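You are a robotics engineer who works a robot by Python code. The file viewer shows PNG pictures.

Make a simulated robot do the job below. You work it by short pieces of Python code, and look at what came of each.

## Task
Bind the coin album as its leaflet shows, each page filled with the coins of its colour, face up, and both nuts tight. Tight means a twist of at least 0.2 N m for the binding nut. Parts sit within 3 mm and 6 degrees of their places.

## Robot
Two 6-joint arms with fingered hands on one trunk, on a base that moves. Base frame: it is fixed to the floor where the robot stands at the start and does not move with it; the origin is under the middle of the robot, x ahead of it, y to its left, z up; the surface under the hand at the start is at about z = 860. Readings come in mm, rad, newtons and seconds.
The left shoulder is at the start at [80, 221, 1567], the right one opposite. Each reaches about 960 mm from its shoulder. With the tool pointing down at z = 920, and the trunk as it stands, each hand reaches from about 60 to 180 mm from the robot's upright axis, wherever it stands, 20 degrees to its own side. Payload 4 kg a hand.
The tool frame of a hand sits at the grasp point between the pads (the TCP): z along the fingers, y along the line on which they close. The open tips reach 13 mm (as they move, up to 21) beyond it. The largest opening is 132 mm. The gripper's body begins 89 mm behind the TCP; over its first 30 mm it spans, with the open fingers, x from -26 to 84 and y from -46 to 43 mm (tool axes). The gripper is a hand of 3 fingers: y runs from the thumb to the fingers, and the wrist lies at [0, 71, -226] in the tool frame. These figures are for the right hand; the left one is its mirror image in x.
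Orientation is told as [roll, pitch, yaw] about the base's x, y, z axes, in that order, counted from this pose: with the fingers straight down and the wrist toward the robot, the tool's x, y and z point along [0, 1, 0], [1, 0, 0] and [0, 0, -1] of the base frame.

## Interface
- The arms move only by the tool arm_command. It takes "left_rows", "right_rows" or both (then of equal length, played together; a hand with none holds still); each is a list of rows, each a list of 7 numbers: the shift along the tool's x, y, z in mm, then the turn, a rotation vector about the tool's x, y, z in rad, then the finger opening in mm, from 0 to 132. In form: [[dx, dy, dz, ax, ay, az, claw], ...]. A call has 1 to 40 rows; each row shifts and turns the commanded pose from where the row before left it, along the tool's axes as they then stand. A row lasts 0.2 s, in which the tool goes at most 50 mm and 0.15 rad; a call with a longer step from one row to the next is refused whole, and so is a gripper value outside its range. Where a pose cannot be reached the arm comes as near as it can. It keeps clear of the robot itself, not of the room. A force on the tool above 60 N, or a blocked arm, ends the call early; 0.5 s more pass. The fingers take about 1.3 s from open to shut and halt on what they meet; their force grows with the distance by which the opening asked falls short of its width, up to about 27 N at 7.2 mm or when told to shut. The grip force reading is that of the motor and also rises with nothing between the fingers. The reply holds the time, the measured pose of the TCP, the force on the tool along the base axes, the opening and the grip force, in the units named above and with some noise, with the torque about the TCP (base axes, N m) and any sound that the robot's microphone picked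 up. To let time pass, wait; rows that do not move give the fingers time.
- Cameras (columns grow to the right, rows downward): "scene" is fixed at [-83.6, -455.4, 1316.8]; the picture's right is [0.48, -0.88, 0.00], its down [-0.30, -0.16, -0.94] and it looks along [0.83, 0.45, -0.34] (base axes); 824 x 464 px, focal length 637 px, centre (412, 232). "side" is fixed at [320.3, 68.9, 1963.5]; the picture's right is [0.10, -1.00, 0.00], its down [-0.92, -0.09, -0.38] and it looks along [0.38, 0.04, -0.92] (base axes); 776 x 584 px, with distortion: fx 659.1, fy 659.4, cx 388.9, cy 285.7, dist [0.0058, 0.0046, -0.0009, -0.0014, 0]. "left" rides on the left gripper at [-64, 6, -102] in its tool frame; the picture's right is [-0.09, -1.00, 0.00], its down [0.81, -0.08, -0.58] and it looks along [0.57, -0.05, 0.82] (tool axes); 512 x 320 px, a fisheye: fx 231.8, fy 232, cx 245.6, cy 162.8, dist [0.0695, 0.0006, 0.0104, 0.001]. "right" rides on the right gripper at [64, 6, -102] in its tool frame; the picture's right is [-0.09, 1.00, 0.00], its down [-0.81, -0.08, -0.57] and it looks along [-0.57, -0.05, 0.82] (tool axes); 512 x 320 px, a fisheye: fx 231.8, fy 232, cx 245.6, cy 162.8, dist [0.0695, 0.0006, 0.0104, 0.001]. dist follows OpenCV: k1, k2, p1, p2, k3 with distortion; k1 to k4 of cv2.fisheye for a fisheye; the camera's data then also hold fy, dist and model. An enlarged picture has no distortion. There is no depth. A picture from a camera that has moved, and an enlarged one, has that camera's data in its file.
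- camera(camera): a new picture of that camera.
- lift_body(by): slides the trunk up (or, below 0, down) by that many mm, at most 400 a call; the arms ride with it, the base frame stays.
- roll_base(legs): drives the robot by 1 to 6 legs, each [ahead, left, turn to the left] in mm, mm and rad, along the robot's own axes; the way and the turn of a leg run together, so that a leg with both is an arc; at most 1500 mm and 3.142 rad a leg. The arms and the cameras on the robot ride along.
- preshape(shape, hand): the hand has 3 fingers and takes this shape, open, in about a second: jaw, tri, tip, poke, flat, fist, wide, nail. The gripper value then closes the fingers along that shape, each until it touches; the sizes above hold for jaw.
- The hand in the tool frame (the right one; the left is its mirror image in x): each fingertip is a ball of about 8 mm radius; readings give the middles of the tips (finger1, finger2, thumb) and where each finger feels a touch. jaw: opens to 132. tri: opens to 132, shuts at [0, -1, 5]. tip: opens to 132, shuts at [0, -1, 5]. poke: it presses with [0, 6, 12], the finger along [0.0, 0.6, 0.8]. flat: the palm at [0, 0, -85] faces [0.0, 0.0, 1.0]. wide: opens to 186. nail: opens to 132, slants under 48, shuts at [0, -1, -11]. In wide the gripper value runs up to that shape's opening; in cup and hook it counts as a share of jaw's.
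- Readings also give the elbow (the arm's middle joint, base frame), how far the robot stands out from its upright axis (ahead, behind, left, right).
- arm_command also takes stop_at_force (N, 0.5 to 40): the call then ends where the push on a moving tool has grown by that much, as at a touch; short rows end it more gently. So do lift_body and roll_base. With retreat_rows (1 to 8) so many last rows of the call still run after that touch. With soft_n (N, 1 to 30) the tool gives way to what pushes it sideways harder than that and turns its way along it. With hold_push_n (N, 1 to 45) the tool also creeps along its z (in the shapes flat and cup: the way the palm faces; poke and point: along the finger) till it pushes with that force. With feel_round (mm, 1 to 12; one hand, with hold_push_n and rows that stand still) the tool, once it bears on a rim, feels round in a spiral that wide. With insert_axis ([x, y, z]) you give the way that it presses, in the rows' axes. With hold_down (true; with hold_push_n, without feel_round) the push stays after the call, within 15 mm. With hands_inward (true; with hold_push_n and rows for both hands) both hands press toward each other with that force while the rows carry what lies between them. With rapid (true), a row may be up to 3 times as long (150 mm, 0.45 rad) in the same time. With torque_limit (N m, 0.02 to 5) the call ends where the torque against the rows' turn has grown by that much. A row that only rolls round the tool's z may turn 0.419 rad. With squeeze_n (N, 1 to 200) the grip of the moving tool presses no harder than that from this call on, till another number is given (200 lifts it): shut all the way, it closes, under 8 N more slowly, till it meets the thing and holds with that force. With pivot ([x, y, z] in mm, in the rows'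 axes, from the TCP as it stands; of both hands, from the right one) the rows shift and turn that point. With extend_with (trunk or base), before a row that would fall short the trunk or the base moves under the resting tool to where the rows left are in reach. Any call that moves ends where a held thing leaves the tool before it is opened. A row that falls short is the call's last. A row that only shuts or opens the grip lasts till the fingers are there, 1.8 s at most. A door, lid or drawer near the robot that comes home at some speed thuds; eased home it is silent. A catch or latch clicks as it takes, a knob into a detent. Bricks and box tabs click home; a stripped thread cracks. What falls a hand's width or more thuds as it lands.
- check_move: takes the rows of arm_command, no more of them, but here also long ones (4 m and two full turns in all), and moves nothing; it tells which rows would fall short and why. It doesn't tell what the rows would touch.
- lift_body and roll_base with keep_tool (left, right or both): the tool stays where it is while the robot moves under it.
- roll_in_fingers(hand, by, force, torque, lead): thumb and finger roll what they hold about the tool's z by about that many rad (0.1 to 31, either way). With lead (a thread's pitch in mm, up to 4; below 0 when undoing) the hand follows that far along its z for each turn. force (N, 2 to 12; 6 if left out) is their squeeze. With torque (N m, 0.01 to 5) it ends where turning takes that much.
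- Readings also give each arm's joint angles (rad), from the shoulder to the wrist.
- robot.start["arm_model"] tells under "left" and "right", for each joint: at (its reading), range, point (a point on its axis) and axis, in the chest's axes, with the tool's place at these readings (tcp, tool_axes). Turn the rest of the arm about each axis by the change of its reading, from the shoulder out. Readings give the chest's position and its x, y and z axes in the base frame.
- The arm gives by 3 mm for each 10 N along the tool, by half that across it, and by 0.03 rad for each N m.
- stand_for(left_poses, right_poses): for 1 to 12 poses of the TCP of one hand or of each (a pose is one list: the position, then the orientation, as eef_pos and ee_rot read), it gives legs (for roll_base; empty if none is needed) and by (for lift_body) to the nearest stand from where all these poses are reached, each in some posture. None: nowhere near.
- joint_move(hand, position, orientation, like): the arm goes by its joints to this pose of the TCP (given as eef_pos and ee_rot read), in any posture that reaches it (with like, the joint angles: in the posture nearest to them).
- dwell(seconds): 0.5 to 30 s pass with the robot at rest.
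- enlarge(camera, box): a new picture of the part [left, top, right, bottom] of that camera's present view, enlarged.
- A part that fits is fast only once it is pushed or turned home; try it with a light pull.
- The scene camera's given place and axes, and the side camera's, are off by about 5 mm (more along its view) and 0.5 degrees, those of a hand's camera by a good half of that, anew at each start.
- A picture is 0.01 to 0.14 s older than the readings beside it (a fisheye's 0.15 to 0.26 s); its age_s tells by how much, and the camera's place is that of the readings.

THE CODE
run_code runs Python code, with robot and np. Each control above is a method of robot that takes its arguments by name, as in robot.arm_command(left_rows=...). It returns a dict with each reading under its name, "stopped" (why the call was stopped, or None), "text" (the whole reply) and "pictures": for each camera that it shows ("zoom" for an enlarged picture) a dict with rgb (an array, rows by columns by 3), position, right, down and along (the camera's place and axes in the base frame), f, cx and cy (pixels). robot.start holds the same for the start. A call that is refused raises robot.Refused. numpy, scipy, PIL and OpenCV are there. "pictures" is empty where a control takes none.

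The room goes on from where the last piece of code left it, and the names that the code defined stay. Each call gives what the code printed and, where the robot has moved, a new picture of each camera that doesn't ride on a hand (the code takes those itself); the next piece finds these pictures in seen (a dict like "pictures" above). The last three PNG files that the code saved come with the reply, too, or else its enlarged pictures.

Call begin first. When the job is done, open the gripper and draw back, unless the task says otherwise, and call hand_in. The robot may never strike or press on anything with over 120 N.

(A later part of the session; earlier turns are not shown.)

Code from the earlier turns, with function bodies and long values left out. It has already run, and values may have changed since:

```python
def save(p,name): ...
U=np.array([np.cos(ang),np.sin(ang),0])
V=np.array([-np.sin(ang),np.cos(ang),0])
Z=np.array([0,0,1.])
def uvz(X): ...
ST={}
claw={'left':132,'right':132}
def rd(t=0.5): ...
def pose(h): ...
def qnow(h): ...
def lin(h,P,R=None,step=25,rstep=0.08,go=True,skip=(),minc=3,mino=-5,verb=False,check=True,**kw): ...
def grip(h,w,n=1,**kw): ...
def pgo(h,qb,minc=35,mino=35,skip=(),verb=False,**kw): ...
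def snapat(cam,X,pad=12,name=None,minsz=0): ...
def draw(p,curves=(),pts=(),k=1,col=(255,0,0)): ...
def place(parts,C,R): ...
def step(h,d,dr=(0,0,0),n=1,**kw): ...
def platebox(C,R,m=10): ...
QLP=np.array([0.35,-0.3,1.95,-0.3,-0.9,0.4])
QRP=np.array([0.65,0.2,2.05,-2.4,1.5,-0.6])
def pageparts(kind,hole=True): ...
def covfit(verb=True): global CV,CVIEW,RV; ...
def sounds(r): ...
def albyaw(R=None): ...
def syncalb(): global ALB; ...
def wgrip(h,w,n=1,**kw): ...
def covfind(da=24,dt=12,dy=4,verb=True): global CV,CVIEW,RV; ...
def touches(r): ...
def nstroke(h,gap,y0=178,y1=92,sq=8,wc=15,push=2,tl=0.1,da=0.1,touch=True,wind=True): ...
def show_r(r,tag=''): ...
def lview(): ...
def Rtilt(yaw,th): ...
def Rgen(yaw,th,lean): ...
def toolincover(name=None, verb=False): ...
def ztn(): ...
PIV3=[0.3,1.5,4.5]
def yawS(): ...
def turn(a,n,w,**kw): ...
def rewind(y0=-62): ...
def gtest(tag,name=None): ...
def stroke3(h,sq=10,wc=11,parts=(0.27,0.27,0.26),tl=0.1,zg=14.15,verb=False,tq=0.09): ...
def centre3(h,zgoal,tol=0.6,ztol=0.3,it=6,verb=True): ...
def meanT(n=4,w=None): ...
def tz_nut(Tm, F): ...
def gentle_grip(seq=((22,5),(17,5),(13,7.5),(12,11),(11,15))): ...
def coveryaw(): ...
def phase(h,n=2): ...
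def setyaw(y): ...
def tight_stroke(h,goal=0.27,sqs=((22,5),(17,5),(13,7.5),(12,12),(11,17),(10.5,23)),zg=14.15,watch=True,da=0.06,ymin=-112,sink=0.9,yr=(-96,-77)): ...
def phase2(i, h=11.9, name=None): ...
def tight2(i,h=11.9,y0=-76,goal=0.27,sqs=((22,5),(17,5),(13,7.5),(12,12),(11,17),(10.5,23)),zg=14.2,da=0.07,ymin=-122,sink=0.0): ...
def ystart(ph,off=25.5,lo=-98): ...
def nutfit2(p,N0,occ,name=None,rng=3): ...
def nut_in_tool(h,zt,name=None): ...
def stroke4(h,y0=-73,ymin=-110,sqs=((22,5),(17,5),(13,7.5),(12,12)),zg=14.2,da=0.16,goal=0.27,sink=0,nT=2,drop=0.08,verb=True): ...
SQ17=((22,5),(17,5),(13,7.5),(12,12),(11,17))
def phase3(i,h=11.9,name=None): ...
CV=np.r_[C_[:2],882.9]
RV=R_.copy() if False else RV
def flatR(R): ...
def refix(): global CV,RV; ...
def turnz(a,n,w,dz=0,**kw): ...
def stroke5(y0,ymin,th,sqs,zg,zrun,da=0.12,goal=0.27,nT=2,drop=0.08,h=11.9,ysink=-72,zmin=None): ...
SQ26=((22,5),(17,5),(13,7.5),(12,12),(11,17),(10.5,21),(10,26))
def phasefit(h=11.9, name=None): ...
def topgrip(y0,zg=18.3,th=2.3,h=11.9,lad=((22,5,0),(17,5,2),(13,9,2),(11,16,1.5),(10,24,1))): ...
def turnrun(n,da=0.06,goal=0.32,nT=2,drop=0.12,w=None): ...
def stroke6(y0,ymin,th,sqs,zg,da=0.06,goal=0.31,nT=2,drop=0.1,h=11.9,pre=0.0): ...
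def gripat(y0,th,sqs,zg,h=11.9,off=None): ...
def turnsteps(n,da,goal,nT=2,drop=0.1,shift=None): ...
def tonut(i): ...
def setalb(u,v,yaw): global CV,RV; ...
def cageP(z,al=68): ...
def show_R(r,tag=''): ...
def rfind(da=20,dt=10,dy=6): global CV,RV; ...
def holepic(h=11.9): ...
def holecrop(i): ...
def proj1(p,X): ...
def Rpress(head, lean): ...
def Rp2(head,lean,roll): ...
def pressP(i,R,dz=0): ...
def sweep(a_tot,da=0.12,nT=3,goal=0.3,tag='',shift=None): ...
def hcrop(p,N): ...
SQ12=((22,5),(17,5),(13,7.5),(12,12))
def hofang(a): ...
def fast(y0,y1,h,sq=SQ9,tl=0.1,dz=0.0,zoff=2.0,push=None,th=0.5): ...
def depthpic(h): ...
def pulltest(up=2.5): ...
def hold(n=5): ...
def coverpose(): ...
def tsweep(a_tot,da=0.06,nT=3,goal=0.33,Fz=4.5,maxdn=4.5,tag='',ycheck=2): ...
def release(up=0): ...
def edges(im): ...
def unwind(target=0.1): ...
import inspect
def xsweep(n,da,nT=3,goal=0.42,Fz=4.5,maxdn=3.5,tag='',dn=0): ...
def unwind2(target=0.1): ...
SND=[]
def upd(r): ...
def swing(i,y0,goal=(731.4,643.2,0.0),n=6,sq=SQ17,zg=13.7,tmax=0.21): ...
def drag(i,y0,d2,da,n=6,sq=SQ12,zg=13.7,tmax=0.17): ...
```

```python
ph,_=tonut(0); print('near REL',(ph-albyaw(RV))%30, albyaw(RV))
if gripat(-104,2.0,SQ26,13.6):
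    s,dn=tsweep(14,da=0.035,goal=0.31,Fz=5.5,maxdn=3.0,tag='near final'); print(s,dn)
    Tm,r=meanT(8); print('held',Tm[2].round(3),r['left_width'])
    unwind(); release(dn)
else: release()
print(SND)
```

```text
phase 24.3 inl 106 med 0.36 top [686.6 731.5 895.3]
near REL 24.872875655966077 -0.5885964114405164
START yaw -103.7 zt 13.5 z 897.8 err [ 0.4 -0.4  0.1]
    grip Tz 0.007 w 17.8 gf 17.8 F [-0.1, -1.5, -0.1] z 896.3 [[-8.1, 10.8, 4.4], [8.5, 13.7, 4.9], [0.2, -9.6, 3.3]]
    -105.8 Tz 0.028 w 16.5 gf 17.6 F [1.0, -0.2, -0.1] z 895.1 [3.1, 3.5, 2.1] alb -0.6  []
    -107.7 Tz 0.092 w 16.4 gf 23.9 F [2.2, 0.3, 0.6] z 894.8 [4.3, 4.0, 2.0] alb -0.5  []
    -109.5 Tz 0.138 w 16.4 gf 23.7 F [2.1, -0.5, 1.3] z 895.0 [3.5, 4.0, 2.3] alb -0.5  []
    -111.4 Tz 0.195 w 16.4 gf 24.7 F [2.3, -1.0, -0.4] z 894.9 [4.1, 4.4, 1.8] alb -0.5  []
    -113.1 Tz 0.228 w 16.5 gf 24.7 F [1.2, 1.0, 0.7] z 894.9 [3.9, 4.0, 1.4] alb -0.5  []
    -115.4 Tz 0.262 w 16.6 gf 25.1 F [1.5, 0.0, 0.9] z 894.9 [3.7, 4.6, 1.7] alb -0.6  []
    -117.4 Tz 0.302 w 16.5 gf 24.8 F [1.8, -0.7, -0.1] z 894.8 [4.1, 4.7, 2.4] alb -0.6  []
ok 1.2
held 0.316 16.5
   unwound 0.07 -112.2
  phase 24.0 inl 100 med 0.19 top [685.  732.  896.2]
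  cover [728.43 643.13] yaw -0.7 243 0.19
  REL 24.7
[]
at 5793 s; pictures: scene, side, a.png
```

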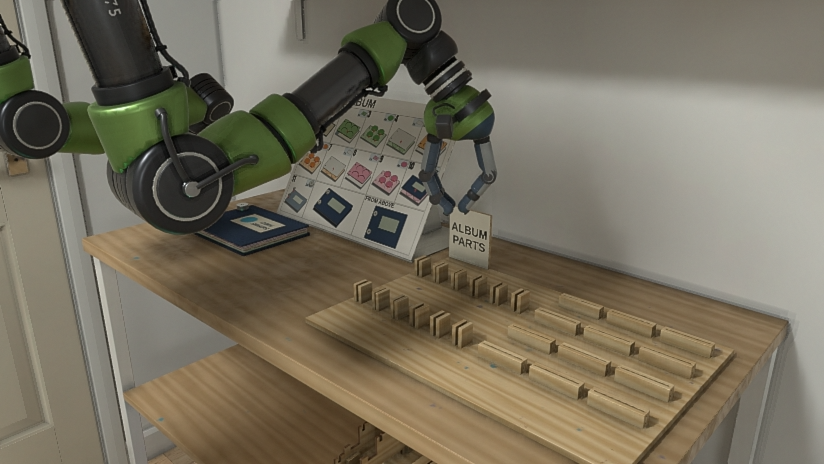

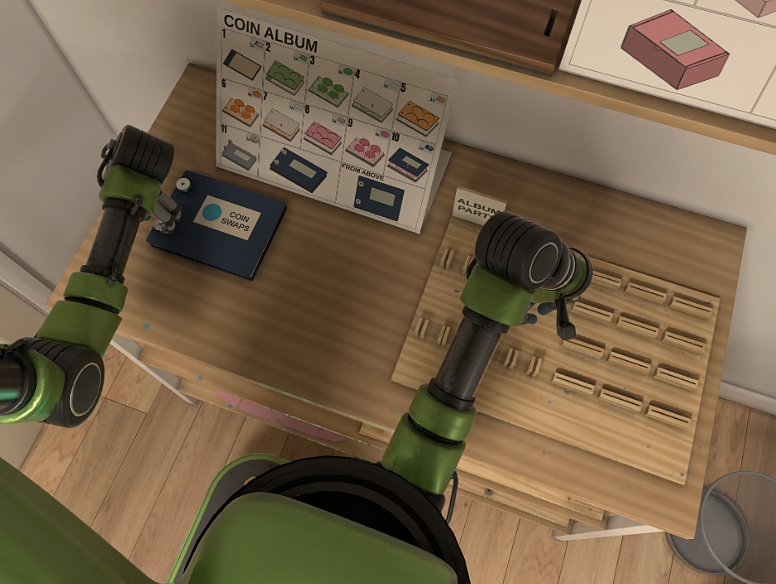

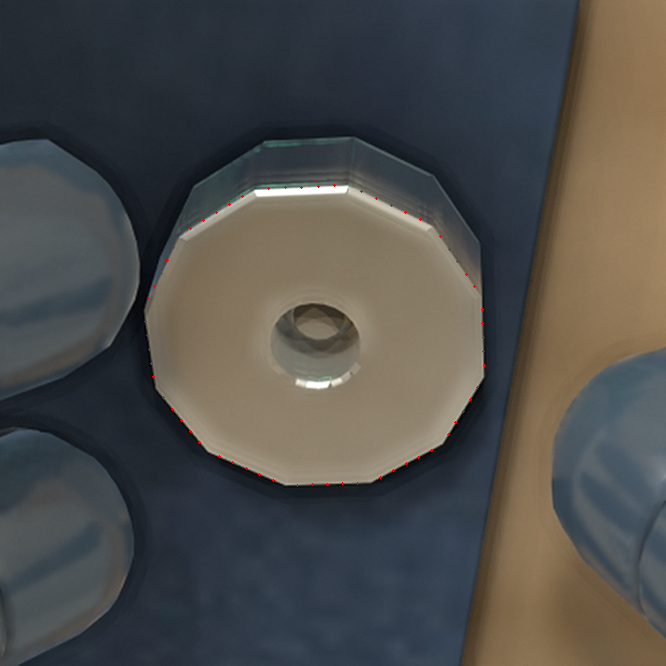

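```python
ph,_=tonut(1); print('far REL',(ph-albyaw(RV))%30, albyaw(RV))
if gripat(-69,2.0,SQ26,13.7):
    s,dn=tsweep(14,da=0.035,goal=0.31,Fz=5.5,maxdn=3.0,tag='far final'); print(s,dn)
    Tm,r=meanT(8); print('held',Tm[2].round(3),r['left_width'],r['left_contact_force'])
    unwind(); release(dn)
else: release()
print(SND)
```

```text
phase 0.5 inl 104 med 0.2 top [775.7 731.3 895.3]
far REL 1.1597519118527222 -0.7026651145887073
START yaw -69.2 zt 13.8 z 898.1 err [-0.3 -0.4 -0.1]
    grip Tz 0.017 w 18.3 gf 18.2 F [-0.1, 0.0, 0.1] z 897.9 [[-8.2, 12.4, 4.4], [7.5, 13.0, 5.1], [0.3, -8.8, 3.5]]
    -70.6 Tz 0.088 w 18.8 gf 25.7 F [2.1, 0.9, 1.8] z 897.4 [3.8, 4.6, 2.9] alb -0.7  []
    -72.6 Tz 0.178 w 18.8 gf 25.6 F [2.0, -0.2, 2.5] z 897.2 [4.0, 4.9, 4.3] alb -0.7  []
    -74.3 Tz 0.252 w 18.9 gf 26.2 F [1.1, -0.5, 3.7] z 897.0 [3.8, 4.0, 2.7] alb -0.7  []
    -76.3 Tz 0.318 w 18.4 gf 26.2 F [1.3, -0.4, 4.7] z 897.1 [4.0, 5.7, 3.2] alb -0.7  []
tight 3.0
held 0.315 18.4 [0.8, -0.2, 4.3]
   unwound 0.025 -71.6
  phase 0.8 inl 98 med 0.4 top [774.9 731.4 896.2]
  cover [727.8  643.23] yaw -0.7 226 0.16
  REL 1.4
[]
at 5832 s; pictures: scene, side, a.png
```

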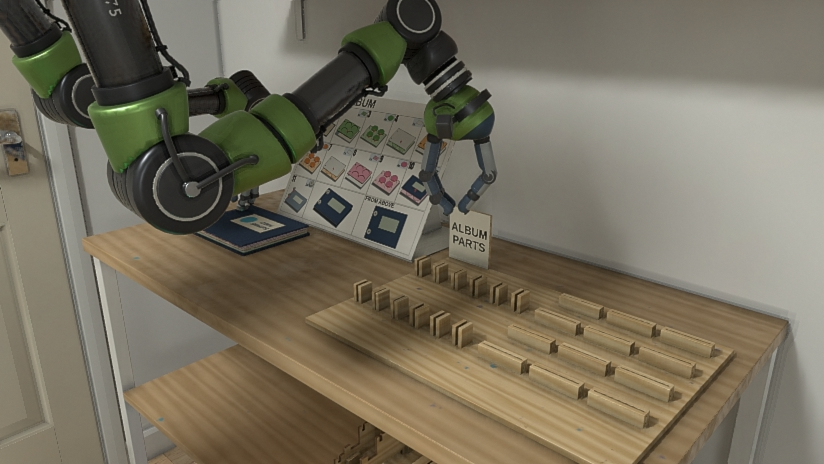

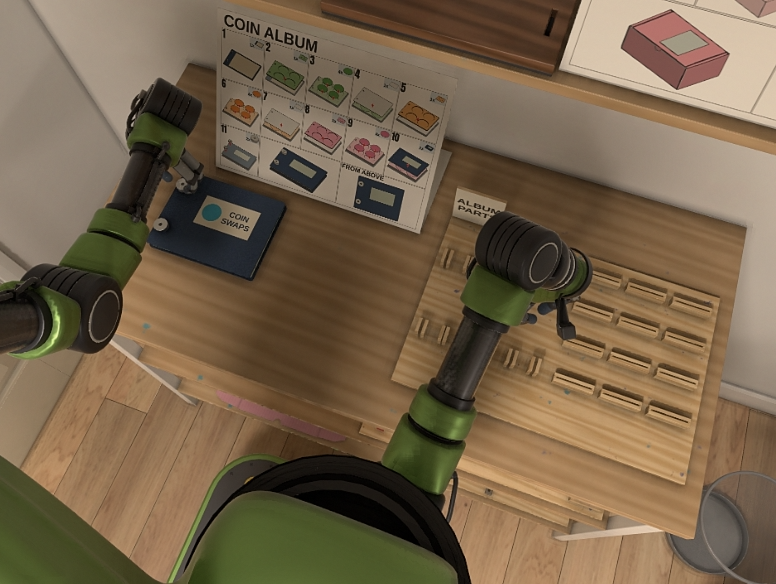

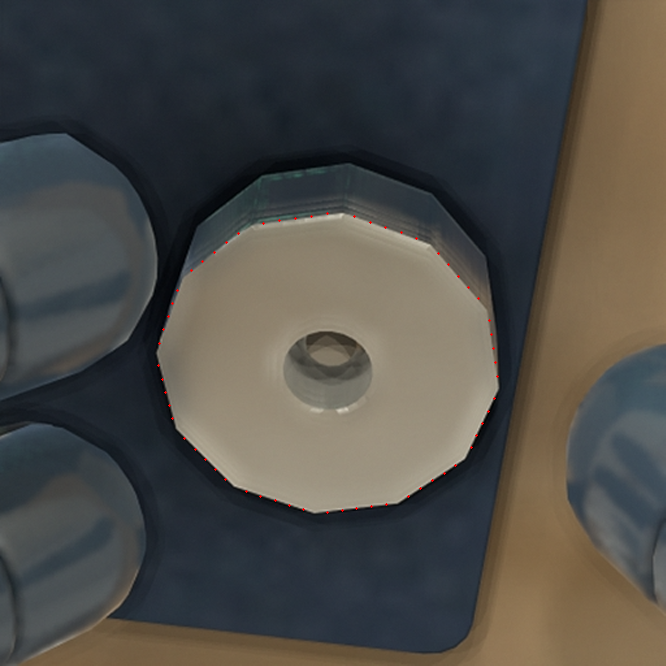

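```python
r=step('left',Z*70,n=5); rd()
r=lin('left',pose('left')[0]-U*70+Z*30,pose('left')[1],minc=5,mino=10); rd()
r=wgrip('left',100,n=2,squeeze_n=200); r=wgrip('right',100,n=2,squeeze_n=200); rd()
print(uvz(pose('left')[0]),uvz(pose('right')[0]),ST['left_width'],ST['right_width'])
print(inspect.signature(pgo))
print(np.round(QLP,2),np.round(qnow('left'),2)); print(np.round(QRP,2),np.round(qnow('right'),2))
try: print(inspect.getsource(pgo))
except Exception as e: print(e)
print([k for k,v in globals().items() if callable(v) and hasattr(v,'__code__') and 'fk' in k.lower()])
```

```text
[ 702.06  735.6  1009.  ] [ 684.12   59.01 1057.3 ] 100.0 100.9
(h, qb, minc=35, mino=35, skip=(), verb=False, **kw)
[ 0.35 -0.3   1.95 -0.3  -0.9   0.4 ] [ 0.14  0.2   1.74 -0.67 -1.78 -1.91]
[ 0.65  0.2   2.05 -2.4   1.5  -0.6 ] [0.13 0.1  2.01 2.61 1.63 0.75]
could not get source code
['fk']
at 5839 s; pictures: scene, side
```

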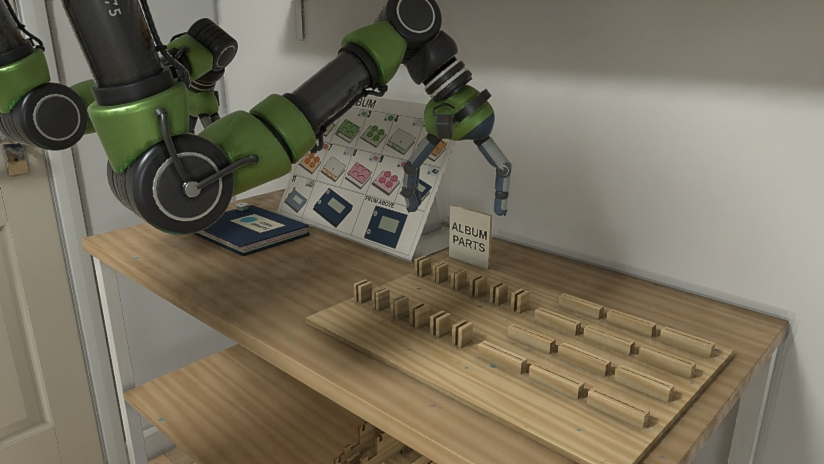

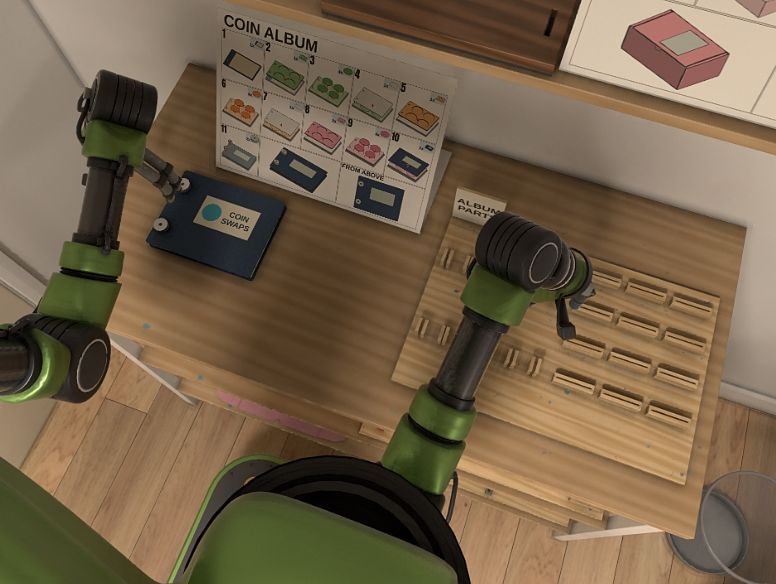

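```python
try:
    r=lin('left',pose('left')[0]-U*70+Z*60,pose('left')[1],minc=10,mino=20); rd()
except Exception as e: print('lin',e)
print(uvz(pose('left')[0]),uvz(pose('right')[0]),ST['left_contact_force'],ST['right_contact_force'])
r=robot.dwell(seconds=5); print(sounds(r))
covfit(); coverpose()
save(snapat('scene',platebox(CV-Z*8,RV,14),0),'a.png')
save(robot.enlarge(camera='side',box=[130,0,470,290])['pictures']['zoom']['rgb'],'b.png')
save(robot.enlarge(camera='side',box=[380,180,740,500])['pictures']['zoom']['rgb'],'c.png')
```

```text
[ 633.37  735.43 1068.9 ] [ 684.03   58.98 1057.4 ] [-0.7, -0.5, -0.2] [-0.5, -0.1, -0.9]
[]
  cover [727.78 643.25] yaw -0.67 269 0.18
  coverpose [727.64 643.18 883.13] [ 0.07 -0.14  0.23 -0.07 -0.18 -0.04] 526 0.27
at 5846 s; pictures: scene, side, a.png, b.png, c.png
```

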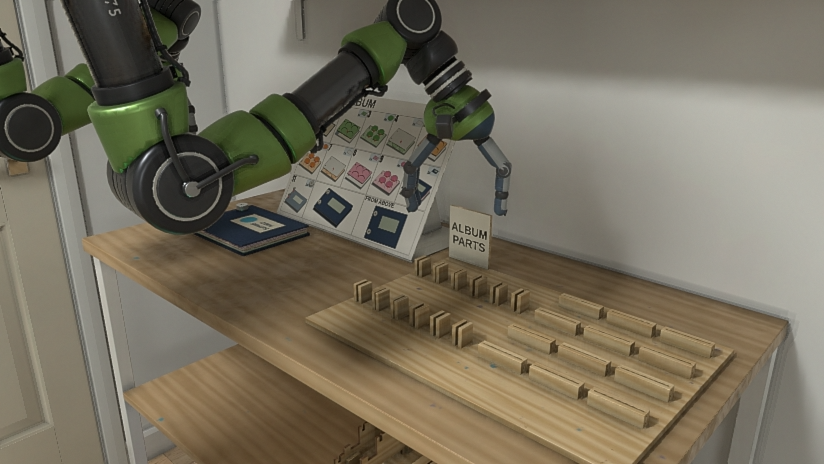

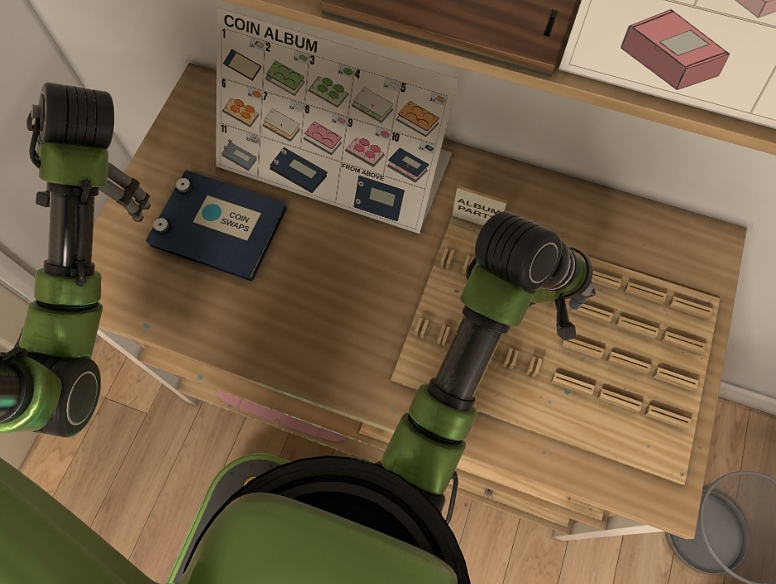

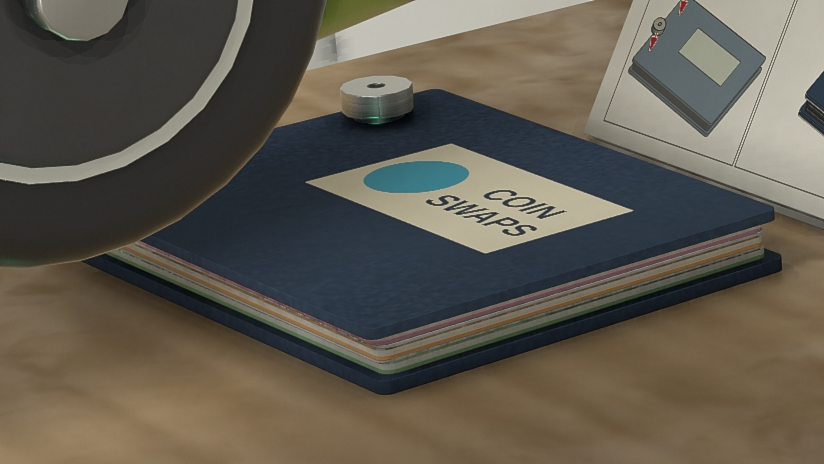

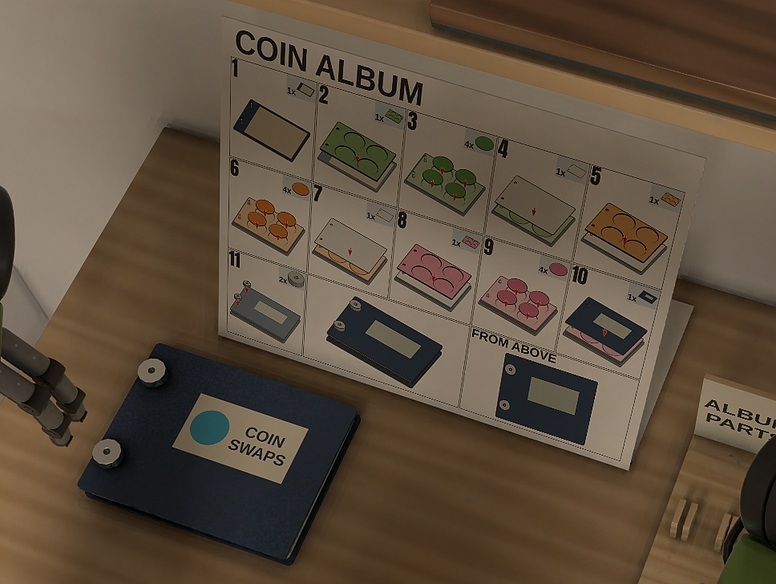

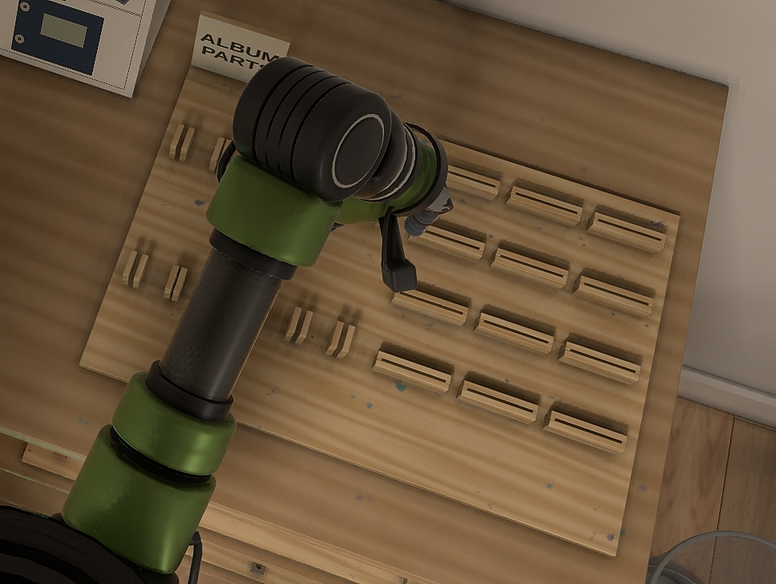

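Request:
hand_in()

```text
Handed in.
```

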